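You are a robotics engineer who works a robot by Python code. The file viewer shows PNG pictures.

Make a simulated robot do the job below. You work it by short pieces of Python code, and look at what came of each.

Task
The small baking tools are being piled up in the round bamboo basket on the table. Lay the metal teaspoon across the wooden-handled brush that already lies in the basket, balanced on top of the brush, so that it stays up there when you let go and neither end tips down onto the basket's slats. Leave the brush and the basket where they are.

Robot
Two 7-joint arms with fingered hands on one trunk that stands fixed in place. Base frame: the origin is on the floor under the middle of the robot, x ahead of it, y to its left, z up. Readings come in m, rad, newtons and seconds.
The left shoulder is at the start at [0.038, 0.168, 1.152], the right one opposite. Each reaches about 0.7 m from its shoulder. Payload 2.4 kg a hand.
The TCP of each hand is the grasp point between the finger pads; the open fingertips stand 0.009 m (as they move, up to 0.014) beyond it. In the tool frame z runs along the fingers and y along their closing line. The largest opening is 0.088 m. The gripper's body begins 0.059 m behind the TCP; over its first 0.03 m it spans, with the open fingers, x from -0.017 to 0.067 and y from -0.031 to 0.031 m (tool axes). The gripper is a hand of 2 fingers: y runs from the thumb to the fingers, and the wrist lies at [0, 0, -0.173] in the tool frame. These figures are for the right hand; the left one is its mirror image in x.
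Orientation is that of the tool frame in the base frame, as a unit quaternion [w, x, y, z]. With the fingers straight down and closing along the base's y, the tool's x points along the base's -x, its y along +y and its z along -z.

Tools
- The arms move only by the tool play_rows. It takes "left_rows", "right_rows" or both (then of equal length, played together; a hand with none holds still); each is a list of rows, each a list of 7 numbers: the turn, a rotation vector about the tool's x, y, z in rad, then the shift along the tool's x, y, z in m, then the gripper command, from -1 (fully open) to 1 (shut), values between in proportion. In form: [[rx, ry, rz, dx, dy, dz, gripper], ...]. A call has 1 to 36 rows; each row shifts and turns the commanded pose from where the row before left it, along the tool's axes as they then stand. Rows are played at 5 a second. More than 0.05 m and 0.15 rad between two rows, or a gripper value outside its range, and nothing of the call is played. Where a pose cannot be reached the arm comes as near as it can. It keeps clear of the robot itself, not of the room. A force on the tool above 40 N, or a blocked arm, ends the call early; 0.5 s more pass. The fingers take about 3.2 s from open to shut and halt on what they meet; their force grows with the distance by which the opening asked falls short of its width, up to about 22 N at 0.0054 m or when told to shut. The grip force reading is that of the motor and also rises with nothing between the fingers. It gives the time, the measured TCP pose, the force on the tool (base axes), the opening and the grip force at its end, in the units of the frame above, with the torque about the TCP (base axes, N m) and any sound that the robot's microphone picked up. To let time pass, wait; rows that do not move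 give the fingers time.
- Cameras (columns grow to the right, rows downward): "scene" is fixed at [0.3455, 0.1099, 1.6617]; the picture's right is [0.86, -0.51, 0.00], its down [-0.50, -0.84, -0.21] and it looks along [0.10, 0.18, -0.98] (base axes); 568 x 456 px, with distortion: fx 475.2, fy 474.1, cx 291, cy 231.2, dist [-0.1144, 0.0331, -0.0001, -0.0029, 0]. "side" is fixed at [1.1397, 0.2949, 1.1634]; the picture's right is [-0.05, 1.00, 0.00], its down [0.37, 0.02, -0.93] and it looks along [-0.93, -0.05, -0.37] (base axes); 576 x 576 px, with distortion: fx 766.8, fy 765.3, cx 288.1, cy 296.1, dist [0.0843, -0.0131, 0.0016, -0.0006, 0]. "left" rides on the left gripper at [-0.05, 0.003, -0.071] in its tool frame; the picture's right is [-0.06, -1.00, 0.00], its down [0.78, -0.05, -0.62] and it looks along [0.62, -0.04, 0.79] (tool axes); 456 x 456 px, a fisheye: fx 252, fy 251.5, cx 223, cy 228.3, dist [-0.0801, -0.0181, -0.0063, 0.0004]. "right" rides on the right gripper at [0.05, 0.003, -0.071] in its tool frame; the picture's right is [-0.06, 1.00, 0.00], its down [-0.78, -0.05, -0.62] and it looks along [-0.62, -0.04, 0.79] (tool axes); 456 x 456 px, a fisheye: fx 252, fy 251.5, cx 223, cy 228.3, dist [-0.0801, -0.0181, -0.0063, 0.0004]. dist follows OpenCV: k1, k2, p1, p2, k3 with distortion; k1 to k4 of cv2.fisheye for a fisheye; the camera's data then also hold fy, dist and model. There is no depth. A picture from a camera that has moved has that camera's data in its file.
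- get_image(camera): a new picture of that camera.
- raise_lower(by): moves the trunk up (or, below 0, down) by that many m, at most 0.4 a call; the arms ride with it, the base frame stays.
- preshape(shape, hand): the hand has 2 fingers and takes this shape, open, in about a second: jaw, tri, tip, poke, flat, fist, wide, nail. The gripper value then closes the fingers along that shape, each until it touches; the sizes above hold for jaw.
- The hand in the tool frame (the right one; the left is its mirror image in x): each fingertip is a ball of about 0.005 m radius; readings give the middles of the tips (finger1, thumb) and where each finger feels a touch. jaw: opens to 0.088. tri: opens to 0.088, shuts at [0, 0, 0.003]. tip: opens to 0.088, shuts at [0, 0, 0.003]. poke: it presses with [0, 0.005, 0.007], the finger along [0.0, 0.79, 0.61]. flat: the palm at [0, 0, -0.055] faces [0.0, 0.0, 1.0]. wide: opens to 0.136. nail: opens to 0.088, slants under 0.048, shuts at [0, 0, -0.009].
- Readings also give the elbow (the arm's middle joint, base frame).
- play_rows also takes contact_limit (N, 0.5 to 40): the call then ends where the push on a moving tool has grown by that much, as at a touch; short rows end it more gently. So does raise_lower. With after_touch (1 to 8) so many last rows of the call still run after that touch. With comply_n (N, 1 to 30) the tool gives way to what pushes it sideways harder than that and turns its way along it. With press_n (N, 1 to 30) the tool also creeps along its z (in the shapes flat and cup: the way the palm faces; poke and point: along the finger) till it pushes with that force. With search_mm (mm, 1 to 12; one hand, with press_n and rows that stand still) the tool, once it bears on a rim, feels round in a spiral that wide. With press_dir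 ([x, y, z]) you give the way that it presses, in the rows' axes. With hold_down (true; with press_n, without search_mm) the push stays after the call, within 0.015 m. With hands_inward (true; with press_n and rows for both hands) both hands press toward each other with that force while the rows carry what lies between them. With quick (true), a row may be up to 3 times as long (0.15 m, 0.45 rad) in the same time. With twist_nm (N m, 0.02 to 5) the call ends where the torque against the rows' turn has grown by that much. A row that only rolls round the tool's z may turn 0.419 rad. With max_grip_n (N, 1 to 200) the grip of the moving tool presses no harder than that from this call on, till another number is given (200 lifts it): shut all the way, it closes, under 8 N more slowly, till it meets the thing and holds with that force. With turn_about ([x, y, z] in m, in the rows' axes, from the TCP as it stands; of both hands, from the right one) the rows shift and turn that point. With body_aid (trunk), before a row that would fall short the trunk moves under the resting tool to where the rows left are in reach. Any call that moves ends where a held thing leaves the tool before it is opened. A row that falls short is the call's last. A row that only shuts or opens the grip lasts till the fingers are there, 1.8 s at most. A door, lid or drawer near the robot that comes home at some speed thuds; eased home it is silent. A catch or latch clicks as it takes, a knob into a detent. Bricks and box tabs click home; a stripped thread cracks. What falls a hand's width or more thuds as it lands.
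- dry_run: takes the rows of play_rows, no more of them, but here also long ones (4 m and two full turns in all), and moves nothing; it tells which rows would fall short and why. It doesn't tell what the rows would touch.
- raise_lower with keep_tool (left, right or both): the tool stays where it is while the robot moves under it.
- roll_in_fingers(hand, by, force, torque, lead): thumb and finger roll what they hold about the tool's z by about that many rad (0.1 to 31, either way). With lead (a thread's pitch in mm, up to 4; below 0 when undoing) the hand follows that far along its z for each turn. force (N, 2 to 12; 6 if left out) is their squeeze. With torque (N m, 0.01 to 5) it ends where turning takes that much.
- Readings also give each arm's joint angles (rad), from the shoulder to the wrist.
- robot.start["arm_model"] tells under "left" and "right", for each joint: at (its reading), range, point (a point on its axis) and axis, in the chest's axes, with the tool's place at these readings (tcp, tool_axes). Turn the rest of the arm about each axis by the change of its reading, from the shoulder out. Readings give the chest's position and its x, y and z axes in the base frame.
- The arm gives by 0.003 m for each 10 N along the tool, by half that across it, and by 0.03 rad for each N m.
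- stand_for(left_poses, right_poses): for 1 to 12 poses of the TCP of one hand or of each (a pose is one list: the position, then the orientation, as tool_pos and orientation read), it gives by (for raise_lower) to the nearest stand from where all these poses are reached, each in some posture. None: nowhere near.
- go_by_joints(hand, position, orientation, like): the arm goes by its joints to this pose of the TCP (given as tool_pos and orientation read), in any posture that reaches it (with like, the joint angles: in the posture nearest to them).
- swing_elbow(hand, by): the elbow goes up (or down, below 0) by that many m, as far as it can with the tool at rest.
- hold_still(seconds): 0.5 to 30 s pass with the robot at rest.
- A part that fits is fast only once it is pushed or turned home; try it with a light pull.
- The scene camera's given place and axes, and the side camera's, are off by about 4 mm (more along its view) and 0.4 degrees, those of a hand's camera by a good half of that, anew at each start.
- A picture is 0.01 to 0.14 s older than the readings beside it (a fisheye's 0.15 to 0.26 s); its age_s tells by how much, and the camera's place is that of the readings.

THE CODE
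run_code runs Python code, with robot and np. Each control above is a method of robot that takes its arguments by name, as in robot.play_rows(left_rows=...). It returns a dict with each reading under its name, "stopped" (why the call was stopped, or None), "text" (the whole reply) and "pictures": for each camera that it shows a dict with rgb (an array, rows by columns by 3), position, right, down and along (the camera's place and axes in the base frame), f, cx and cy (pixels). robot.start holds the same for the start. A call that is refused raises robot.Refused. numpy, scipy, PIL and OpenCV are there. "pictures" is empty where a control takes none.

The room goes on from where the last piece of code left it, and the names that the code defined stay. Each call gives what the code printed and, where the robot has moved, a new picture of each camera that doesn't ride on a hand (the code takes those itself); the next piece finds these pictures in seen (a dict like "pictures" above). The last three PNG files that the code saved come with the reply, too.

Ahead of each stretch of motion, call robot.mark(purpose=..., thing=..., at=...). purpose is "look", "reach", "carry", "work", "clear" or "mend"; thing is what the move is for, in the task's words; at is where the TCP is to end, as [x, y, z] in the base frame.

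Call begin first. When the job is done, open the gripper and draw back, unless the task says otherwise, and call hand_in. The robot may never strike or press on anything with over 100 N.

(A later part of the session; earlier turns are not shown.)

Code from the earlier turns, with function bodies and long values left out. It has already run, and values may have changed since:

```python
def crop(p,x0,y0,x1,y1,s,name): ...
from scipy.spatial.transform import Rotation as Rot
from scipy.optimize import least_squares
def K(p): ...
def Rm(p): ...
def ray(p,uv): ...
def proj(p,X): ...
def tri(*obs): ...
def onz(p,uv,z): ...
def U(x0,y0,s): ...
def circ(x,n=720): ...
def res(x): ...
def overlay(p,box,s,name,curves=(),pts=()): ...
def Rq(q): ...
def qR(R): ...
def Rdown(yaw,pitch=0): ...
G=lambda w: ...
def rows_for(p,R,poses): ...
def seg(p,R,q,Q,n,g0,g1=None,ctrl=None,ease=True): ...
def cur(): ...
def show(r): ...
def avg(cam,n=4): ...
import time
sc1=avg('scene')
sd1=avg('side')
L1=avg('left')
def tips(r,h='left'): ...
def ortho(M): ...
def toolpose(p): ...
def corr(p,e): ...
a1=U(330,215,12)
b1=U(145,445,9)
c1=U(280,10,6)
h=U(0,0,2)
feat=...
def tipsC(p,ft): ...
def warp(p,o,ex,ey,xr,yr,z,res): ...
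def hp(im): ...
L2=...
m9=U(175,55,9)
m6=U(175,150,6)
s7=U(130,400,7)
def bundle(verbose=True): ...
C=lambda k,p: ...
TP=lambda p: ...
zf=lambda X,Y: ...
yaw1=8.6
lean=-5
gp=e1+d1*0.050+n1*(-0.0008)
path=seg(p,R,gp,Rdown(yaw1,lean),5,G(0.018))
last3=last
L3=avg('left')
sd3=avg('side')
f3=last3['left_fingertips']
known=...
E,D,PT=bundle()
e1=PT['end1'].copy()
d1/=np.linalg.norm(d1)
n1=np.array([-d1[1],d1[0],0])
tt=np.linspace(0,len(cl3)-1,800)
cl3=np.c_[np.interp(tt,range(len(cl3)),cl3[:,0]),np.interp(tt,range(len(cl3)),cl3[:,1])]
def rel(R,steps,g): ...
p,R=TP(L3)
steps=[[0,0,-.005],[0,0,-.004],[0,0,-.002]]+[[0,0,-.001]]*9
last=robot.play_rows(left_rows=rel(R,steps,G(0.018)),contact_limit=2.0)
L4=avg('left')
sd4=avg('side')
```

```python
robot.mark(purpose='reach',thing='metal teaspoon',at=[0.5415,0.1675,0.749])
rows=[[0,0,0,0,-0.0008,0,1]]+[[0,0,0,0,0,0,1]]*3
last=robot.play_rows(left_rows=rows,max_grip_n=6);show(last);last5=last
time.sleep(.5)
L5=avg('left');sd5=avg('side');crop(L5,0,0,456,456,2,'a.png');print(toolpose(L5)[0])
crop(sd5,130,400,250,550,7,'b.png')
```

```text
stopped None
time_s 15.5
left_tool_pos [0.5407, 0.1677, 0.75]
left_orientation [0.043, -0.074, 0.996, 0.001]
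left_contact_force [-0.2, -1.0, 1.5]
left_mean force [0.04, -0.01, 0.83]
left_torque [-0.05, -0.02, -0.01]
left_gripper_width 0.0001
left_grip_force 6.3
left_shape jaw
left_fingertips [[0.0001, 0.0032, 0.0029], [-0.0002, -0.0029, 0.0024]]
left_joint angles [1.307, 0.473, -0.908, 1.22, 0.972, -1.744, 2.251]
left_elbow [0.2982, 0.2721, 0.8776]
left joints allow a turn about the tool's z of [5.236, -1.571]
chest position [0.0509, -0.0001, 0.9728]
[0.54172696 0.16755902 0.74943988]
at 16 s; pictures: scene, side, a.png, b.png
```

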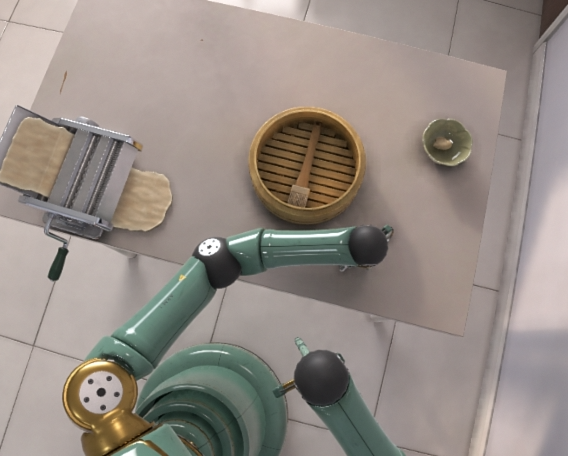

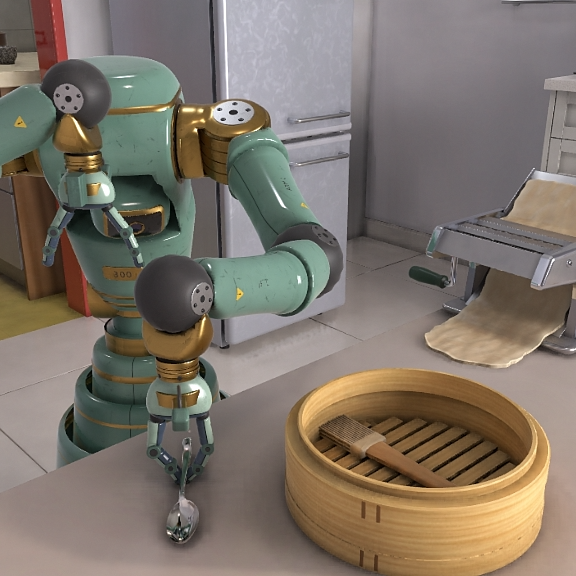

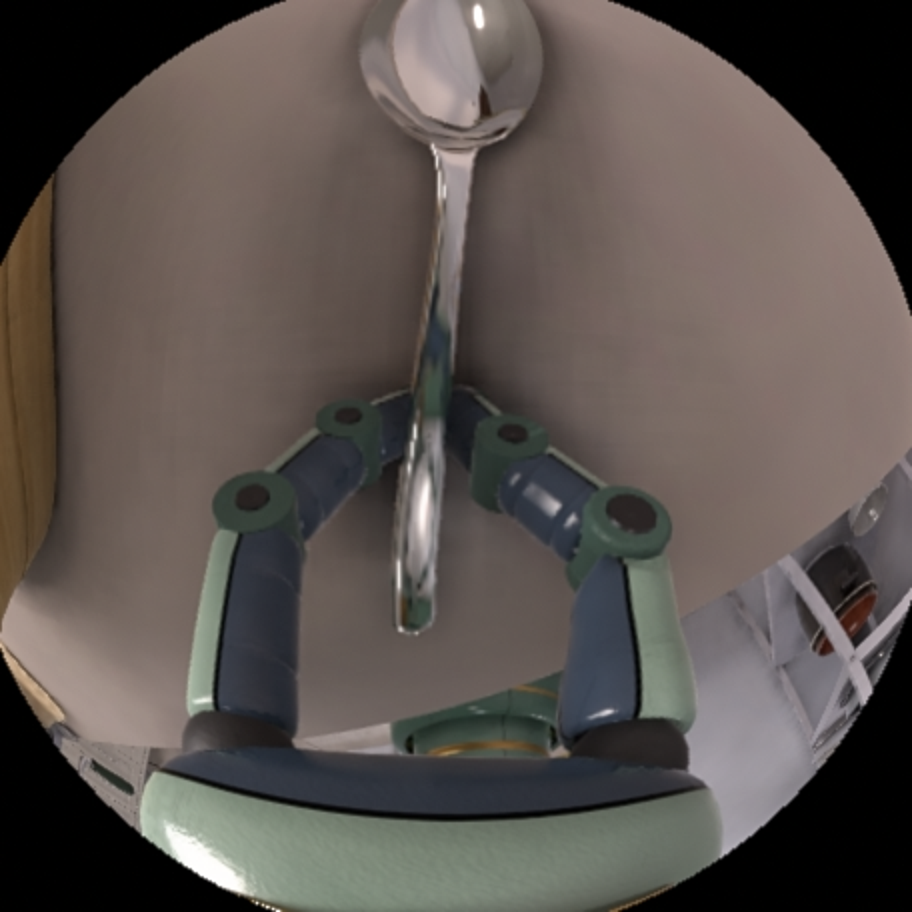

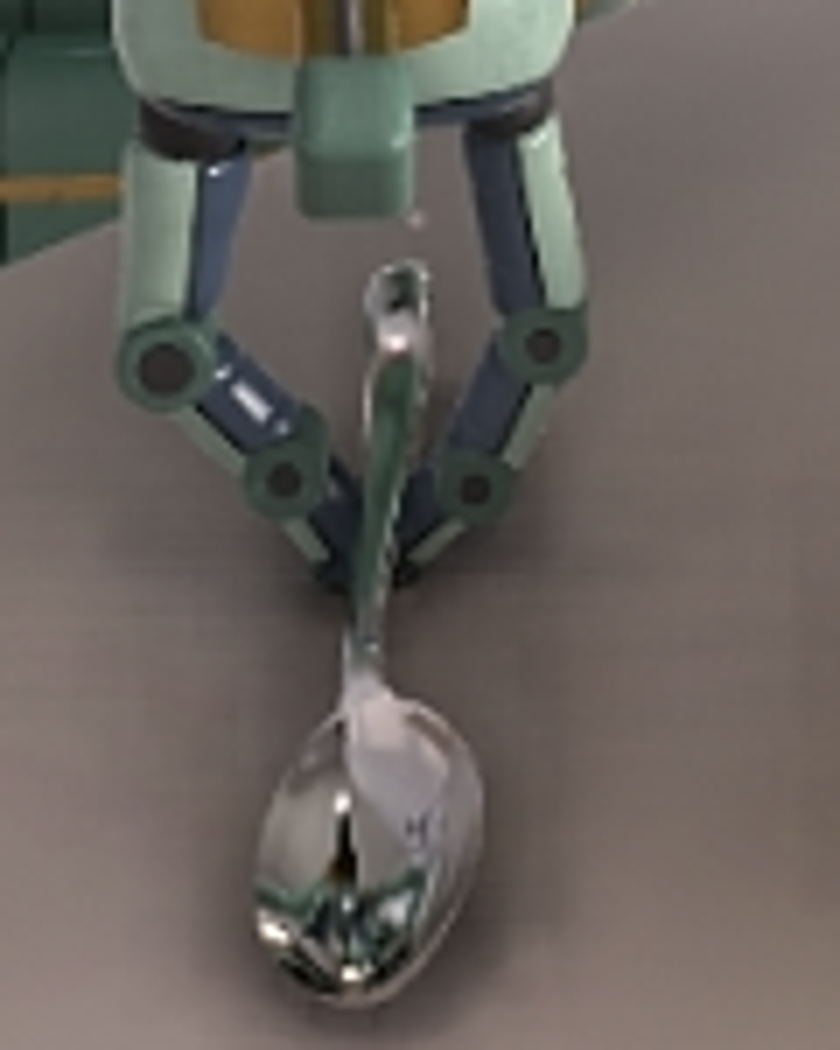

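```python
p=np.array([0.5413,0.1676,0.7495]);R=Rdown(8.6,-5)
gp=e1+d1*0.080;gp[2]=0.761
robot.mark(purpose='mend',thing='metal teaspoon',at=[float(v) for v in gp])
path=[(p,R,G(0.013)),(p,R,G(0.018)),(p+[0,0,.001],R,G(0.024))]+seg(p+[0,0,.001],R,gp,Rdown(8.6,-8),4,G(0.026),G(0.04))
last=robot.play_rows(left_rows=rows_for(p,R,path));show(last)
last=robot.preshape(shape='nail',hand='left');show(last);last6=last
time.sleep(.5)
L6=avg('left');sd6=avg('side');crop(L6,0,0,456,456,2,'a.png');print(toolpose(L6)[0],gp)
crop(sd6,120,400,260,560,7,'b.png')
```

```text
stopped None
time_s 18.2
left_tool_pos [0.5693, 0.1701, 0.7599]
left_orientation [0.068, -0.076, 0.995, 0.005]
left_contact_force [-0.2, -0.7, -0.6]
left_torque [-0.01, 0.0, -0.02]
left_gripper_width 0.0396
left_grip_force 0.1
left_shape jaw
left_fingertips [[0.0004, 0.0249, 0.0031], [-0.0006, -0.025, 0.0034]]
left_joint angles [1.381, 0.412, -0.915, 1.056, 0.934, -1.684, 2.169]
left_elbow [0.3096, 0.2567, 0.8913]
left joints allow a turn about the tool's z of [5.236, -0.873]
chest position [0.051, -0.0001, 0.9728]
stopped None
time_s 19.1
left_tool_pos [0.5691, 0.1701, 0.7598]
left_orientation [0.068, -0.076, 0.995, 0.005]
left_contact_force [0.5, 0.4, 0.7]
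left_torque [-0.02, -0.02, -0.03]
left_gripper_width 0.0871
left_grip_force 0.1
left_shape nail
left_fingertips [[0.0002, 0.0485, 0.0043], [-0.0002, -0.0485, 0.0038]]
left_joint angles [1.379, 0.412, -0.915, 1.058, 0.932, -1.684, 2.169]
left_elbow [0.3096, 0.2567, 0.8913]
chest position [0.051, -0.0001, 0.9728]
[0.56925383 0.170816   0.76126563] [0.56939241 0.17109361 0.761     ]
at 19 s; pictures: scene, side, a.png, b.png
```

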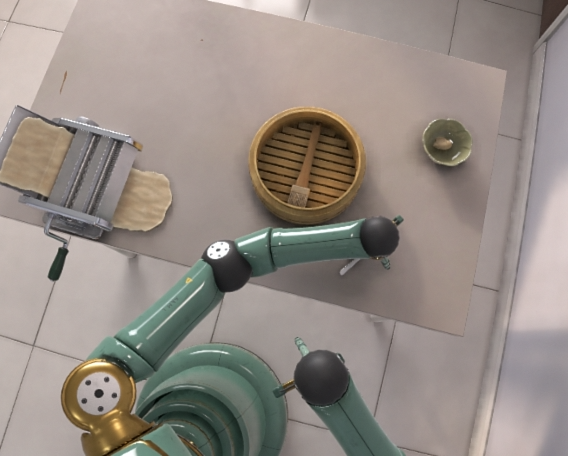

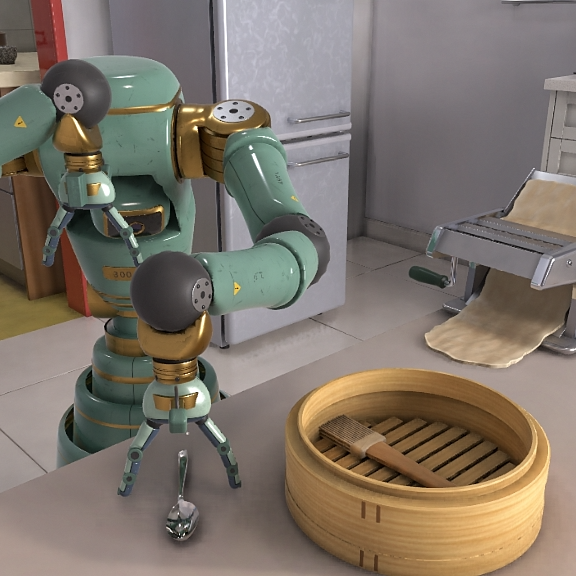

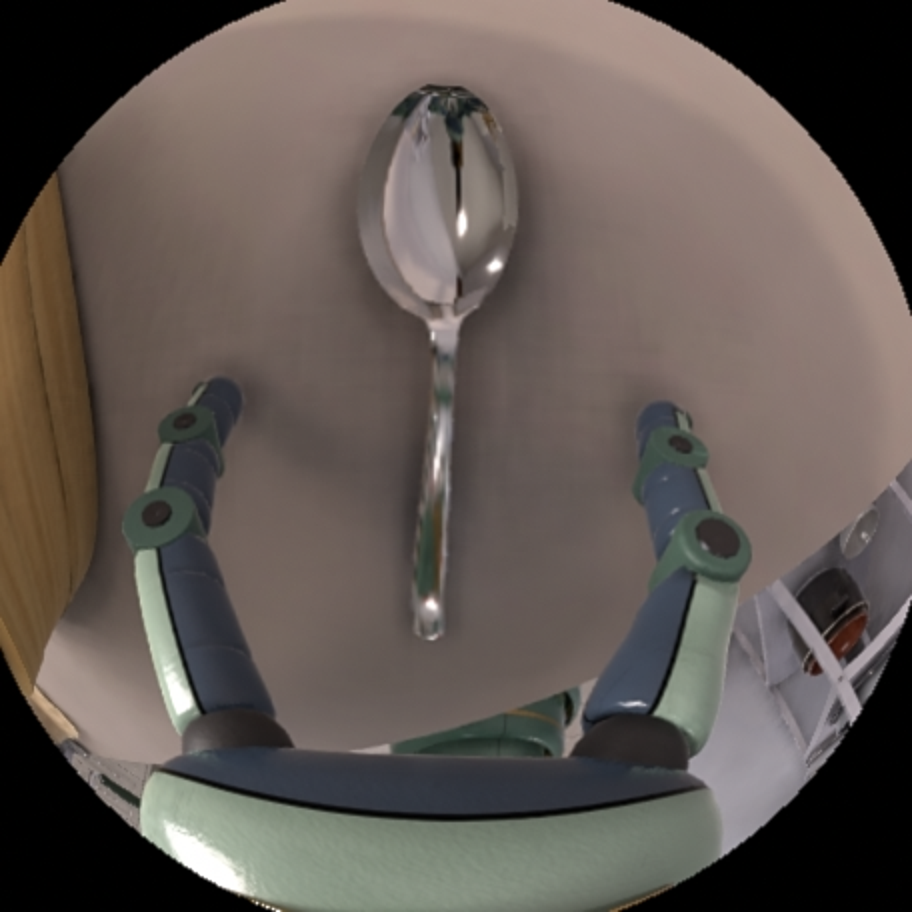

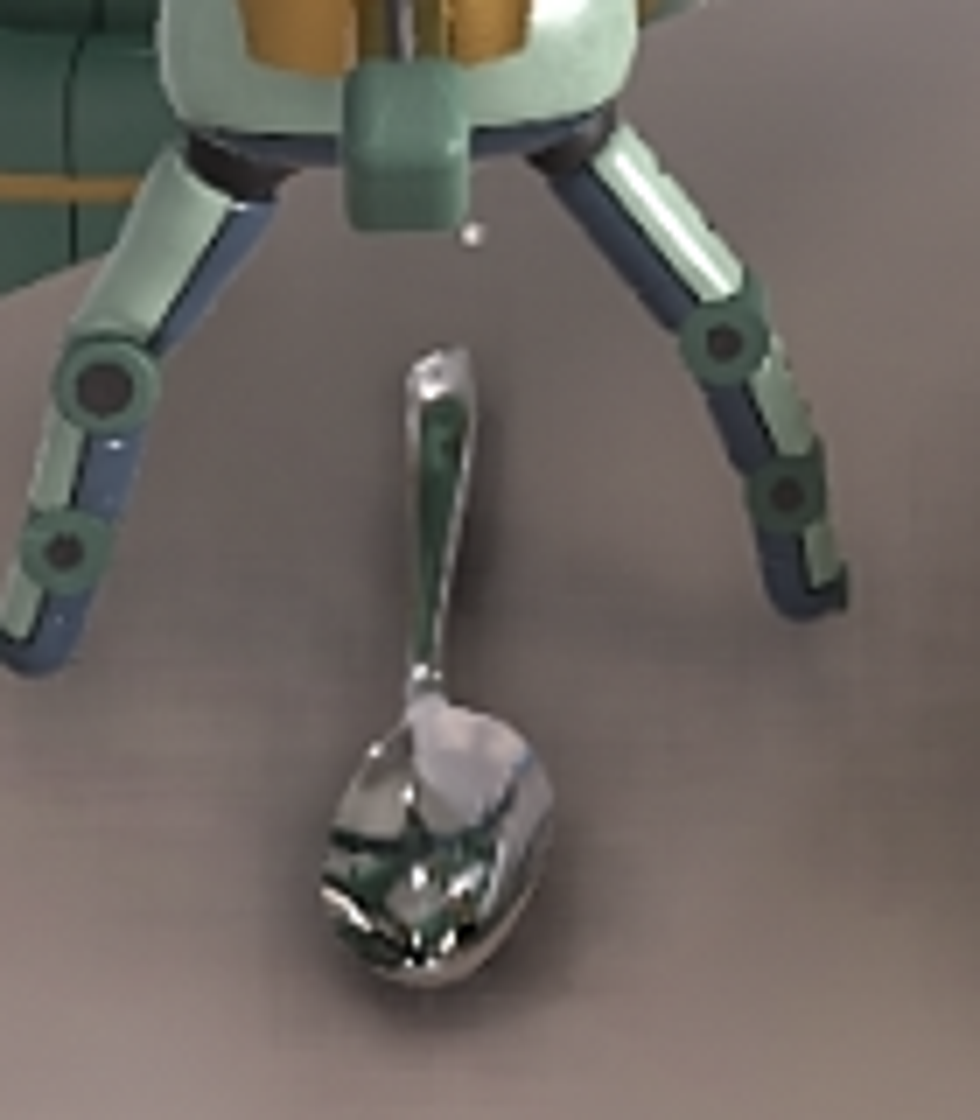

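```python
R=Rdown(8.6,-8)
robot.mark(purpose='reach',thing='metal teaspoon',at=[0.570,0.171,0.748])
steps=[[0,0,0]]*8+[[0,0,-.001]]*5
last=robot.play_rows(left_rows=rel(R,steps,G(0.016)));show(last);last7=last
time.sleep(.5)
L7=avg('left');sd7=avg('side');crop(L7,0,0,456,456,2,'a.png');print(toolpose(L7)[0])
crop(sd7,120,400,260,560,7,'b.png');crop(L7,165,170,275,260,9,'c.png')
```

```text
stopped None
time_s 24.2
left_tool_pos [0.5688, 0.1712, 0.7538]
left_orientation [0.068, -0.076, 0.995, 0.005]
left_contact_force [0.5, 0.6, 0.1]
left_torque [-0.03, -0.01, -0.02]
left_gripper_width 0.0156
left_grip_force 0.0
left_shape nail
left_fingertips [[0.0002, 0.0125, -0.0085], [-0.0003, -0.0138, -0.0085]]
left_joint angles [1.368, 0.41, -0.916, 1.056, 0.927, -1.674, 2.171]
left_elbow [0.3092, 0.2568, 0.8867]
left joints allow a turn about the tool's z of [5.236, -0.873]
chest position [0.051, -0.0001, 0.9728]
[0.56902793 0.17033453 0.75596491]
at 24 s; pictures: scene, side, a.png, b.png, c.png
```

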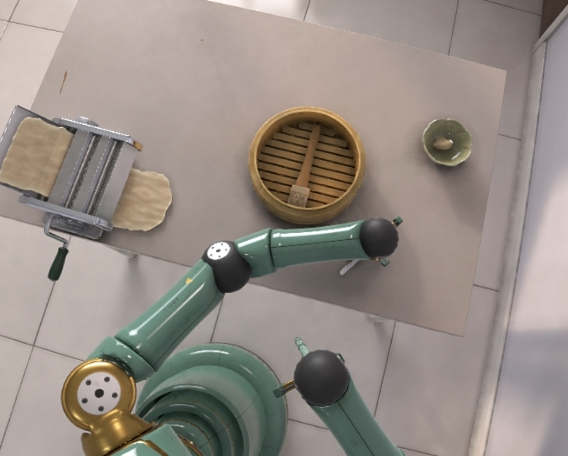

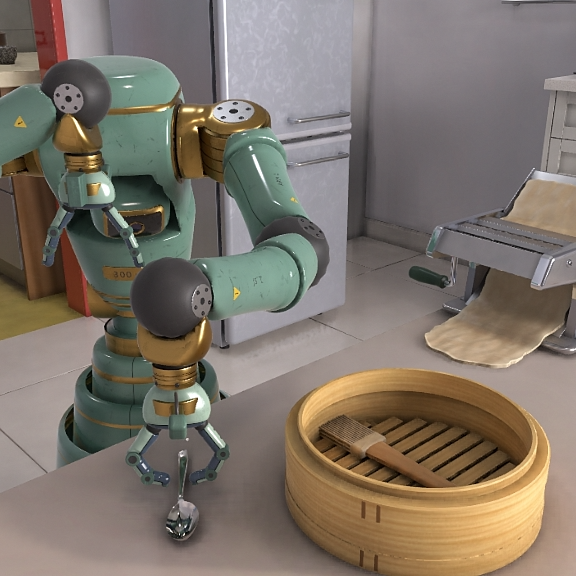

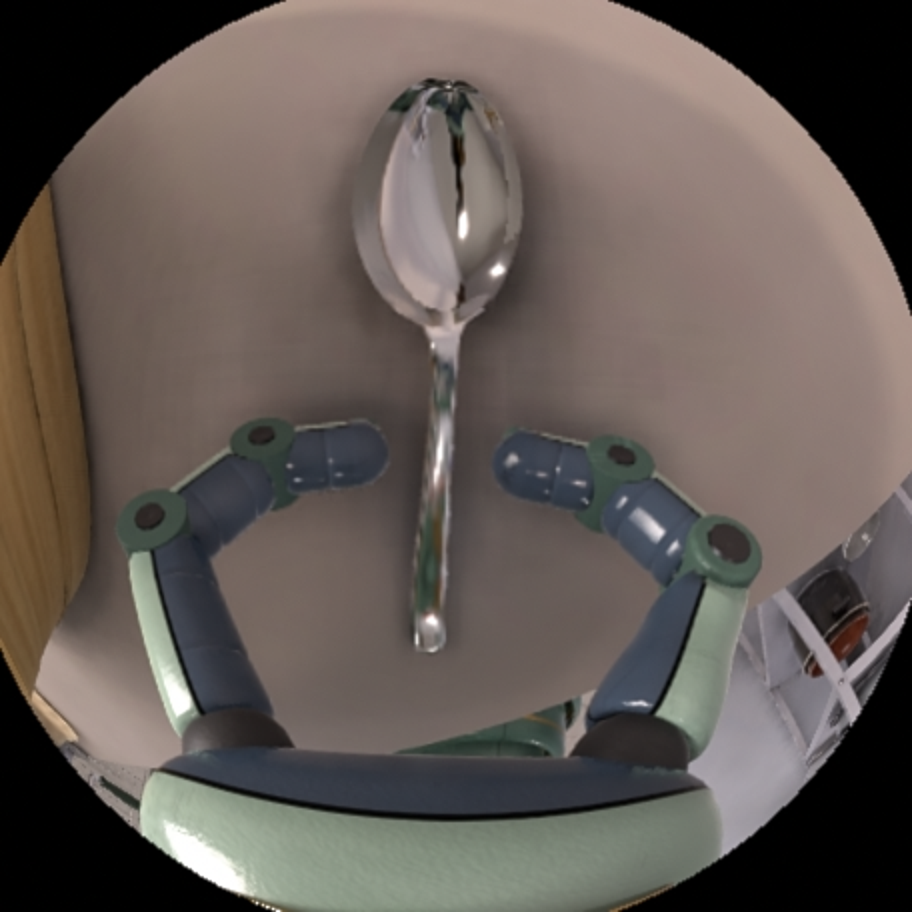

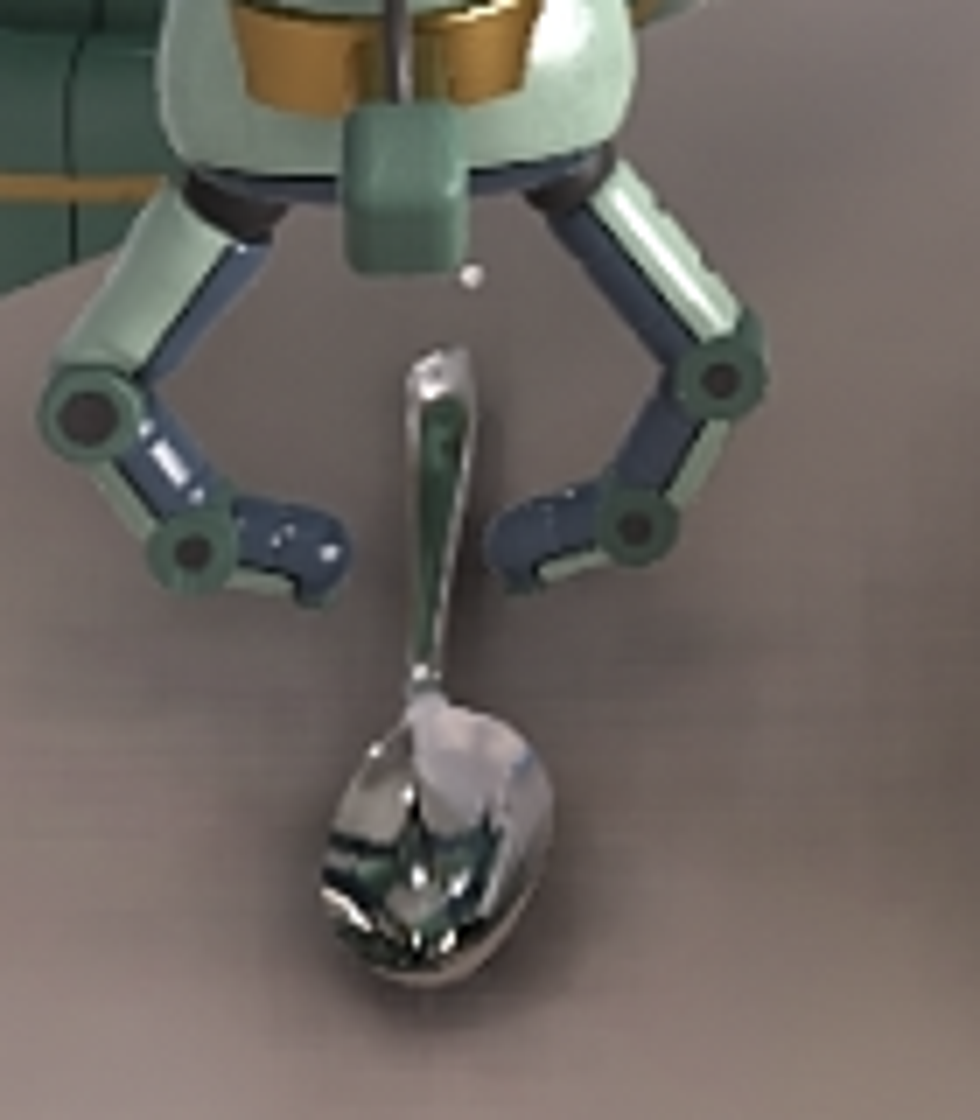

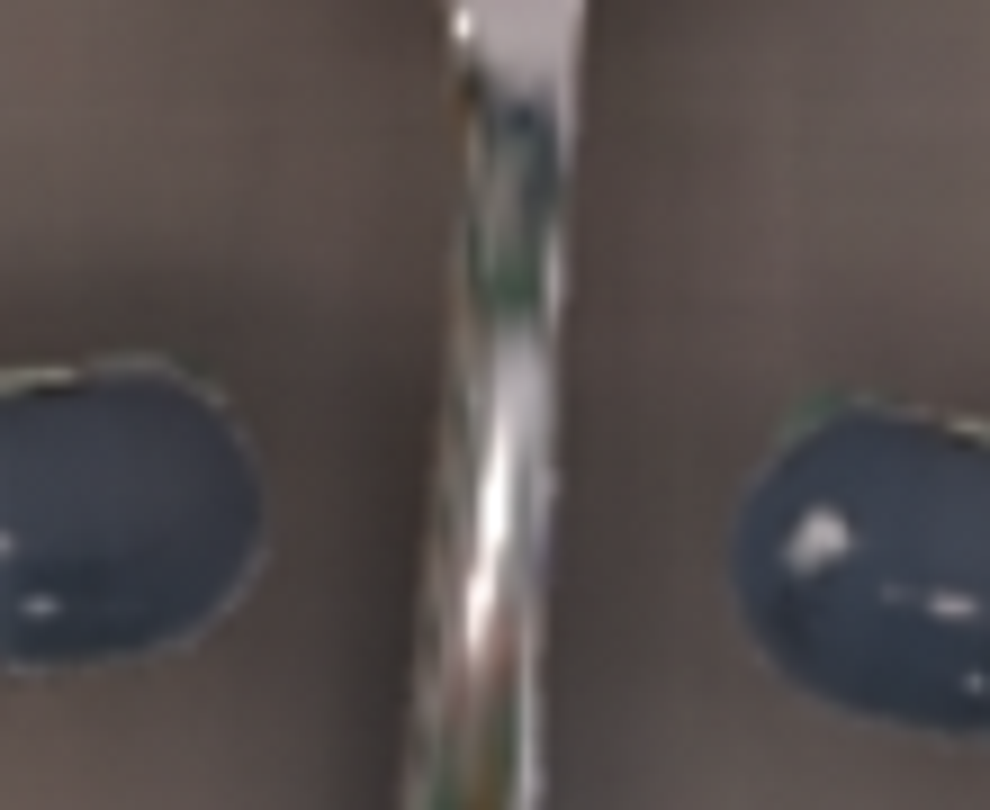

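```python
s7b=U(120,400,7)
cs,cl=C('sd',sd7),C('L',L7)
Q={}
for nme,ps,pl in(('finger',(520,548),(357,453)),('thumb',(316,552),(523,464)),('neck',(426,703),(445,326)),('end',(446,348),(429,653)),('tip',(425,980),(441,78))):
    X,er=tri((cs,s7b(*ps)),(cl,h(*pl)));Q[nme]=X;print(nme,X,er)
for k in Q: print(k,np.round([(Q[k]-Q['end'])@d1,(Q[k]-Q['end'])@n1,Q[k][2]-Q['neck'][2]],4))
print(tipsC(L7,last7['left_fingertips']))
cs,cl=C('sd',sd4),C('L',L4)
Q4={}
for nme,ps,pl in(('finger',(481,540),(362,411)),('thumb',(275,552),(519,419)),('neck',(356,708),(466,152)),('end',(386,352),(433,590))):
    X,er=tri((cs,s7(*ps)),(cl,h(*pl)));Q4[nme]=X;print(nme,X,er)
for k in Q4: print(k,np.round([(Q4[k]-Q4['end'])@d1,(Q4[k]-Q4['end'])@n1,Q4[k][2]-Q4['neck'][2]],4))
```

```text
finger [0.5626 0.1823 0.7595] [0.0007, 0.0007]
thumb [0.5667 0.1559 0.7608] [0.0005, 0.0005]
neck [0.5844 0.1729 0.7514] [0.0004, 0.0004]
end [0.4678 0.1532 0.7266] [0.0002, 0.0002]
tip [0.6296 0.1822 0.7469] [0.0007, 0.0007]
finger [0.0981 0.0146 0.0081]
thumb [ 0.0982 -0.0121  0.0094]
neck [0.1182 0.0021 0.    ]
end [ 0.      0.     -0.0248]
tip [ 0.1643  0.0046 -0.0045]
[[0.56581637 0.18249582 0.76435115]
 [0.57022057 0.15656251 0.76443184]]
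finger [0.5387 0.1819 0.7441] [0.0008, 0.0008]
thumb [0.5423 0.1541 0.7436] [0.0002, 0.0002]
neck [0.5873 0.1743 0.753 ] [0.0003, 0.0003]
end [0.4887 0.1595 0.7398] [0.0002, 0.0002]
finger [ 0.0528  0.0147 -0.0089]
thumb [ 0.0522 -0.0133 -0.0094]
neck [ 0.0997 -0.0001  0.    ]
end [ 0.      0.     -0.0132]
at 24 s; pictures: none, as the robot has not moved
```

```python
R=Rdown(8.6,-8)
robot.mark(purpose='reach',thing='metal teaspoon',at=[0.573,0.1714,0.747])
dv=d1*0.004+[0,0,-0.0081]
rows=rel(R,[dv*.4,dv*.4,dv*.2,dv*0,dv*0],G(0.016))+[[0,0,0,0,0,0,1]]*3
last=robot.play_rows(left_rows=rows,max_grip_n=5);show(last);last8=last
time.sleep(.5)
L8=avg('left');sd8=avg('side');crop(L8,0,0,456,456,2,'a.png');print(toolpose(L8)[0])
crop(sd8,120,400,260,560,7,'b.png');crop(L8,165,170,275,260,9,'c.png')
```

```text
stopped None
time_s 26.8
left_tool_pos [0.5738, 0.171, 0.747]
left_orientation [0.068, -0.076, 0.995, 0.005]
left_contact_force [0.3, 0.0, -0.1]
left_mean force [0.11, -0.15, 0.38]
left_torque [0.02, 0.01, -0.02]
left_gripper_width 0.0008
left_grip_force 4.5
left_shape nail
left_fingertips [[-0.0001, 0.0044, -0.0094], [-0.0003, -0.0077, -0.0089]]
left_touch [[0.002, 0.0009, -0.0048], [0.0026, -0.0045, -0.0043]]
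left_joint angles [1.37, 0.391, -0.92, 1.002, 0.918, -1.644, 2.145]
left_elbow [0.3132, 0.2513, 0.8893]
left joints allow a turn about the tool's z of [5.236, -1.396]
chest position [0.051, -0.0001, 0.9728]
[0.57461786 0.17028387 0.74851365]
at 27 s; pictures: scene, side, a.png, b.png, c.png
```

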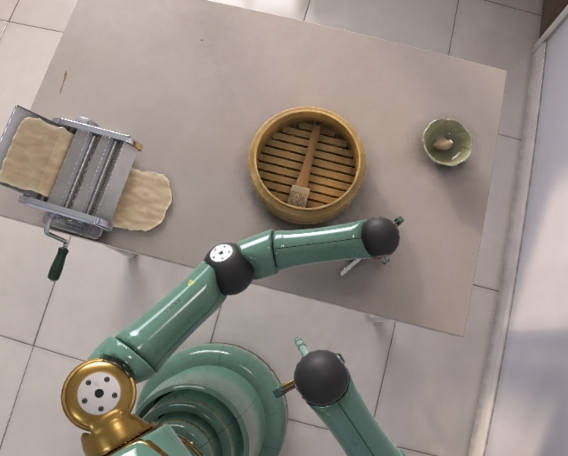

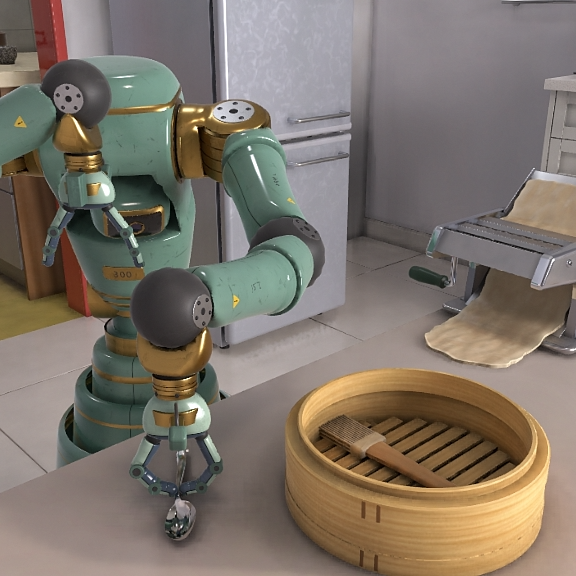

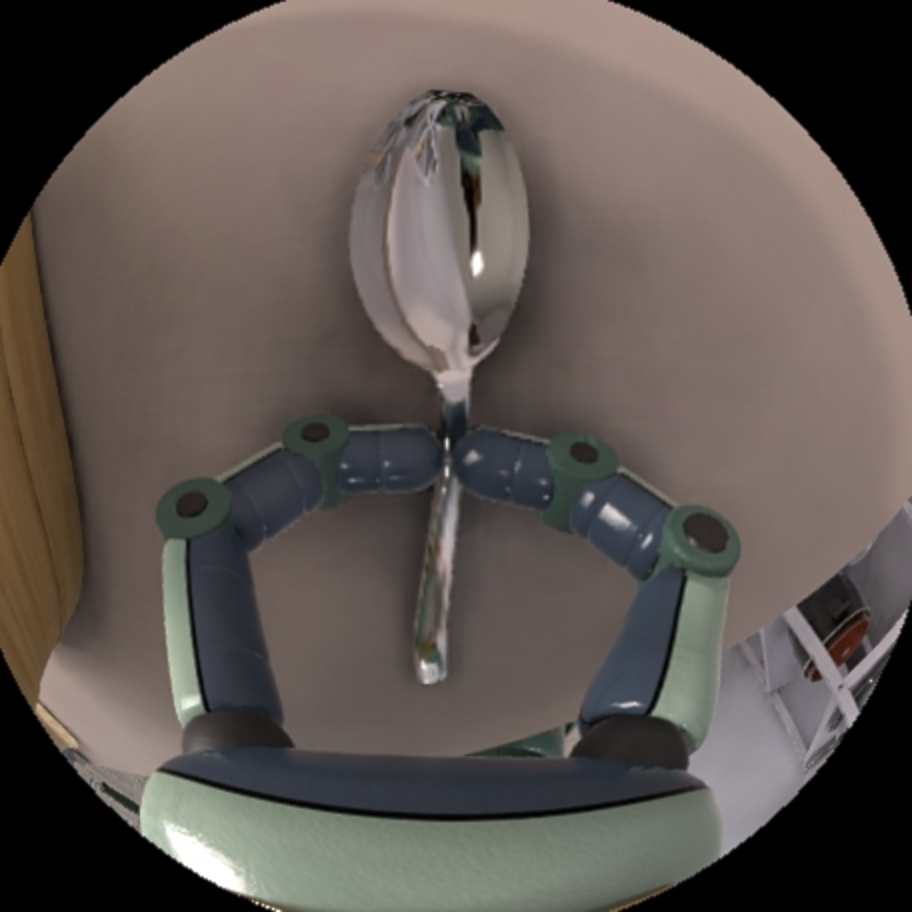

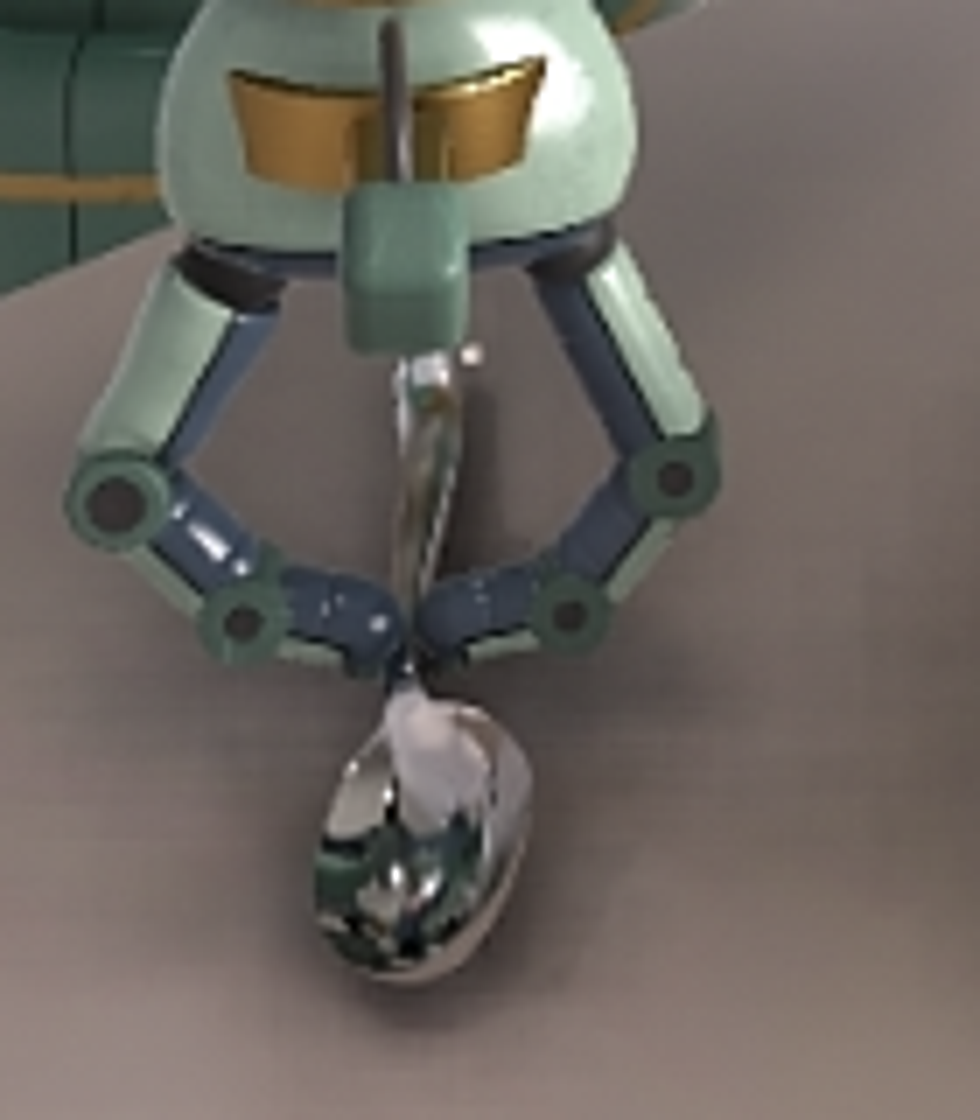

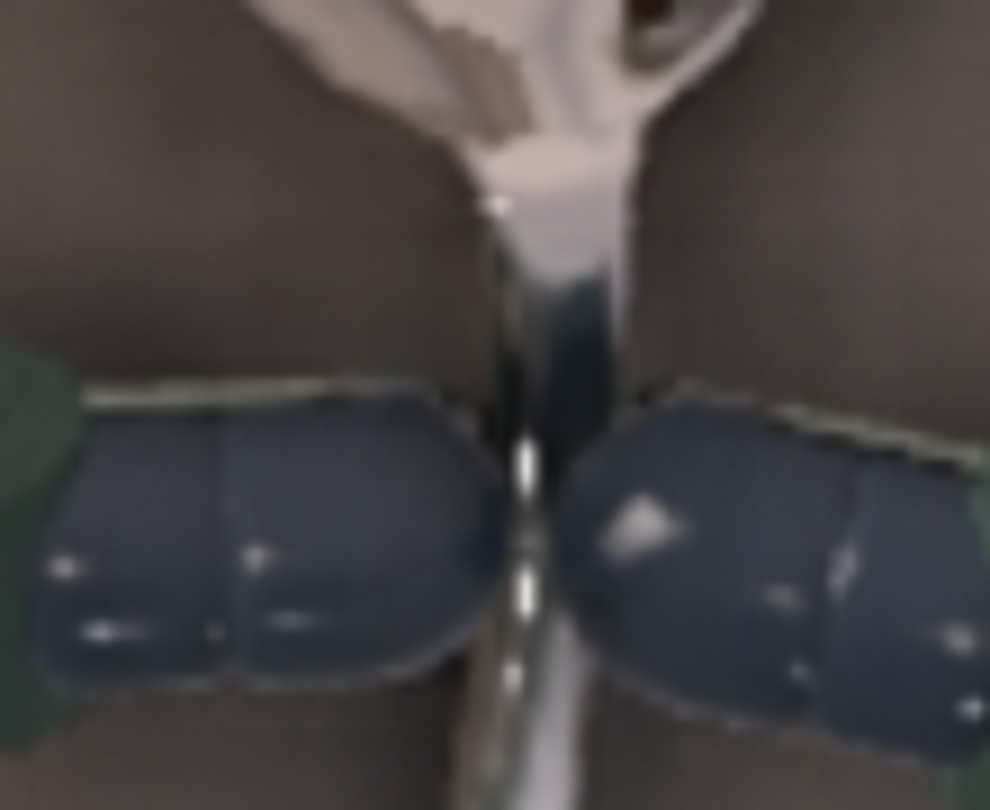

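```python
crop(L8,165,35,275,205,6,'a.png');crop(sd8,155,490,205,550,16,'b.png');crop(L8,190,235,250,350,9,'c.png')
```

```text
at 27 s; pictures: a.png, b.png, c.png
```

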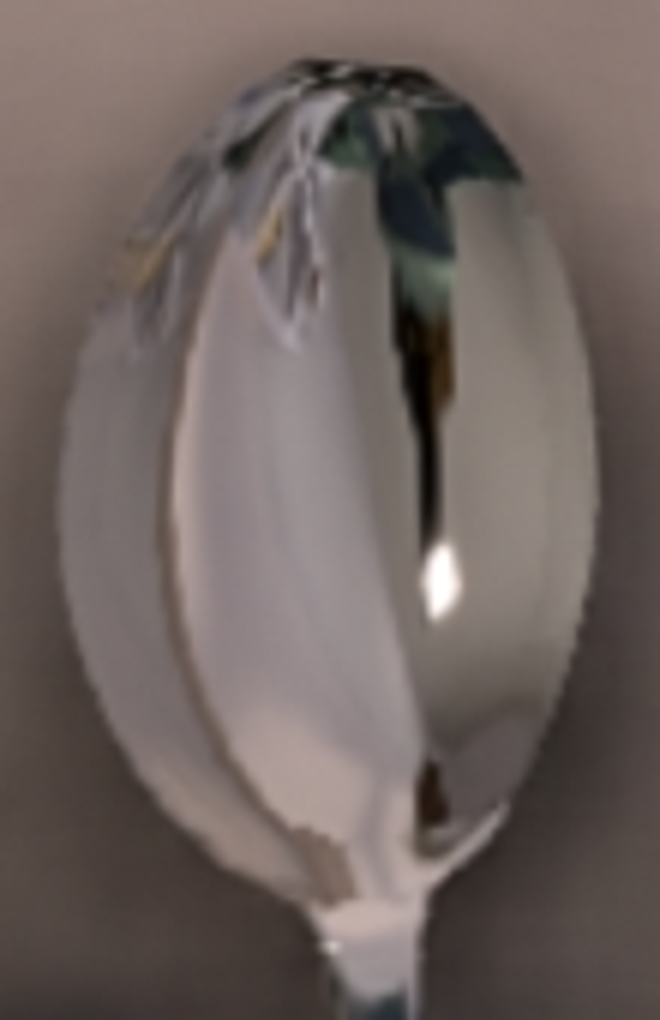

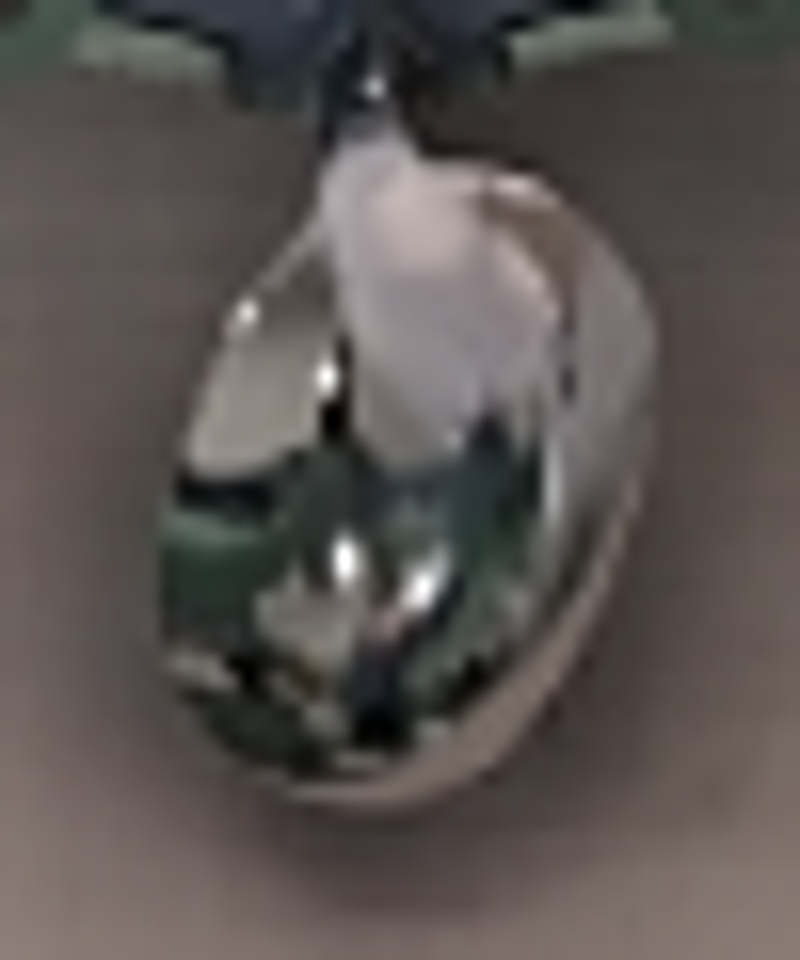

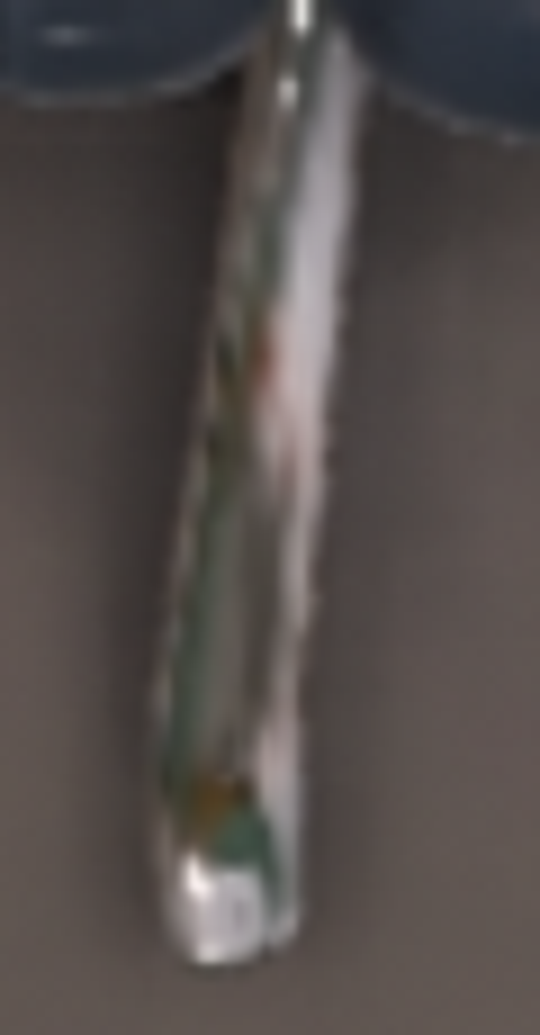

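```python
from scipy.interpolate import PchipInterpolator as PI
SK=np.array([0,.008,.018,.03,.05,.07,.085,.095])
sh0=np.array([.0045,.002,.001,.0025,.0065,.0105,.0128,.0128, .1178,.0227,.0135,.0132,.0085,0,0])
def model(sh):
    s=np.linspace(0,.095,60);cl=np.c_[s,0*s,PI(SK,sh[:8])(s)]
    sc_,a,b,z0,z1,egg,sag=sh[8:];t=np.linspace(0,2*np.pi,121)
    rim=np.c_[sc_+a*np.cos(t),b*np.sin(t)*(1+egg*10*np.cos(t)),(z0+z1)/2+(z1-z0)/2*np.cos(t)+sag*np.sin(t)**2]
    return dict(cl=cl,rim=rim,end=cl[:1],neck=np.array([[sc_-a,0,z0]]))
REF=np.array([.08,0,.012])
def sR(ps): return Rot.from_euler('ZYX',[ps[3],-ps[4],ps[5]])   # yaw, pitch (bowl up +), roll (+y side up)
def place(ps,X): return sR(ps).apply(X-REF)+ps[:3]
def sdist(P,uv):
    A=P[:-1];B=P[1:]-A;o=[]
    for q in uv:
        t=np.clip(((q-A)*B).sum(1)/(B*B).sum(1),0,1);dv=q-(A+B*t[:,None]);i=np.argmin((dv*dv).sum(1))
        o.append((B[i,0]*dv[i,1]-B[i,1]*dv[i,0])/np.linalg.norm(B[i]))
    return o
def ores(M,ps,cam,ob):
    o=[]
    for k,uv in ob.items():
        P=proj(cam,place(ps,M[k]));uv=np.array(uv,float)
        o+=list((P[0]-uv[0])/1.0) if k in('end','neck') else [v/.5 for v in sdist(P,uv)]
    return o
def mp(f,**kw): return {k:[f(*q) for q in v] for k,v in kw.items()}
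OB=[
(0,'L',L2,{**mp(m9,rim=[(415,98),(330,115),(245,190),(170,310),(120,450),(110,560),(130,690),(185,800),(260,885),(500,115),(580,210),(645,340),(672,470),(662,620),(625,760),(550,875)],neck=[(405,930)]),**mp(m6,cl=[(272,100),(268,200),(260,330),(250,460),(239,600),(230,740),(222,870)],end=[(220,975)])}),
(0,'sd',sd1,mp(b1,rim=[(380,510),(440,545),(485,620),(478,710),(430,790),(370,845),(300,855),(230,820),(190,750),(200,660),(250,570)],end=[(362,48)],cl=[(360,150),(350,260),(337,370),(325,450)])),
(0,'L',L1,mp(c1,cl=[(410,730),(412,650),(421,570),(431,500),(441,420),(447,340),(451,260),(449,200)],end=[(415,780)],neck=[(440,158)])),
(0,'L',L4,mp(h,cl=[(466,180),(461,250),(455,320),(447,400),(438,480),(434,550)],end=[(433,590)],neck=[(466,152)],rim=[(368,50),(380,100),(415,138),(510,138),(540,100),(550,50)])),
(0,'sc',sc1,mp(a1,end=[(122,695)],neck=[(568,322)],rim=[(752,145),(765,200),(690,132),(620,170),(700,320)])),
(1,'L',L8,{**mp(U(165,35,6),rim=[(350,57),(280,78),(210,138),(140,222),(90,315),(62,430),(58,540),(80,660),(130,770),(200,850),(270,895),(430,75),(500,145),(555,245),(590,380),(598,490),(585,620),(550,730),(505,825),(460,865)],neck=[(365,900)]),**mp(U(190,235,9),cl=[(305,100),(285,250),(268,400),(247,550),(230,700),(228,850)],end=[(232,962)])}),
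(1,'sd',sd8,{**mp(U(155,490,16),rim=[(450,160),(540,180),(610,245),(655,340),(640,470),(590,580),(520,680),(440,750),(340,783),(250,768),(180,700),(158,580),(180,440),(225,320),(290,240)]),**mp(s7b,cl=[(427,385),(430,450),(420,520),(410,570)])}),
]
p0=np.array([.57,.171,.75,.15,0,.2]*2)
def res(x):
    sh=x[:15];M=model(sh);o=list((sh-sh0)/.003)+[(sh[2]-.001)/1e-4,x[15+4]/.002]
    for i,(st,k,p,ob) in enumerate(OB):
        dd=x[27+3*i:30+3*i] if k!='sd' else x[30:33]
        o+=list(x[27+3*i:30+3*i]/.001)+ores(M,x[15+6*st:21+6*st],corr(C(k,p),np.r_[dd,0,0,0]),ob)
    return o
f=least_squares(res,np.r_[sh0,p0,np.zeros(3*len(OB))],x_scale=np.r_[[.001]*15,([.001]*3+[.03]*3)*2,[.001]*3*len(OB)],loss='soft_l1',max_nfev=25)
sh=f.x[:15];M=model(sh);print((sh*1000).round(1),np.sqrt(np.mean(f.fun**2)))
for st in(0,1): ps=f.x[15+6*st:21+6*st];print(ps[:3].round(4),np.degrees(ps[3:]).round(1))
psA=f.x[15:21];psC=f.x[21:27];print((f.x[27:].reshape(-1,3)*1000).round(1))
overlay(C('L',L8),(140,30,300,350),3,'a.png',[place(psC,M['rim']),place(psC,M['cl'])])
overlay(C('sd',sd8),(145,440,220,550),9,'b.png',[place(psC,M['rim']),place(psC,M['cl'])])
```

```text
[  2.4   1.9   1.    2.5   6.4  10.1  12.5  12.9 117.8  22.8  14.2  10.4
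   8.4  -9.8  -2.6] 0.8684953333835745
[0.5697 0.171  0.751 ] [ 9.9 -0.  12.3]
[0.5713 0.1679 0.7532] [10.9  0.4 20.5]
[[-0.4 -0.  -0.1]
 [-0.2 -0.2  0. ]
 [ 0.9  0.  -0.7]
 [ 0.4  1.3  3.4]
 [ 0.1 -1.  -0.1]
 [-0.5 -1.   0.3]
 [ 0.   0.   0. ]]
at 27 s; pictures: a.png, b.png
```

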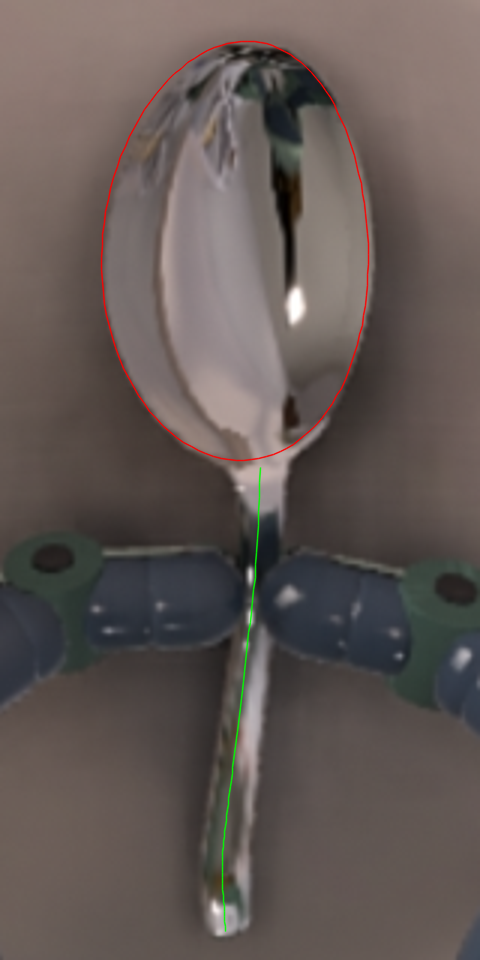

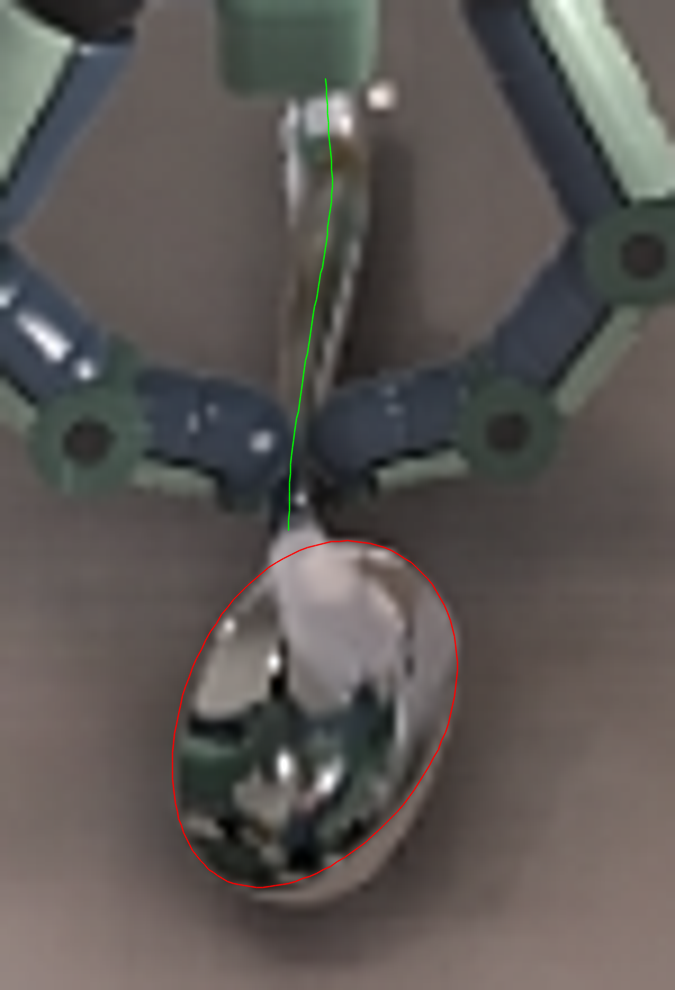

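```python
R=Rdown(8.6,-8)
robot.mark(purpose='carry',thing='metal teaspoon',at=[0.505,0.336,0.77])
last=robot.play_rows(left_rows=rel(R,[[0,0,.004]]+[[0,0,.008]]*3,1));show(last);last9=last
time.sleep(.5)
L9=avg('left');sd9=avg('side');crop(L9,0,0,456,456,2,'a.png');print(toolpose(L9)[0])
crop(sd9,120,380,260,540,7,'b.png');R9=avg('right');crop(R9,290,190,400,330,7,'c.png')
```

```text
stopped None
time_s 28.1
left_tool_pos [0.5729, 0.1716, 0.7765]
left_orientation [0.068, -0.076, 0.995, 0.005]
left_contact_force [-0.2, 0.3, -0.1]
left_torque [0.01, -0.01, 0.02]
left_gripper_width 0.0
left_grip_force 3.1
left_shape nail
left_fingertips [[-0.0002, 0.0022, -0.0094], [0.0005, -0.0051, -0.0096]]
left_joint angles [1.415, 0.396, -0.901, 1.026, 0.93, -1.71, 2.152]
left_elbow [0.3141, 0.2504, 0.8993]
left joints allow a turn about the tool's z of [5.236, -1.396]
chest position [0.0511, -0.0001, 0.9728]
[0.57309536 0.17167246 0.77507704]
at 28 s; pictures: scene, side, a.png, b.png, c.png
```

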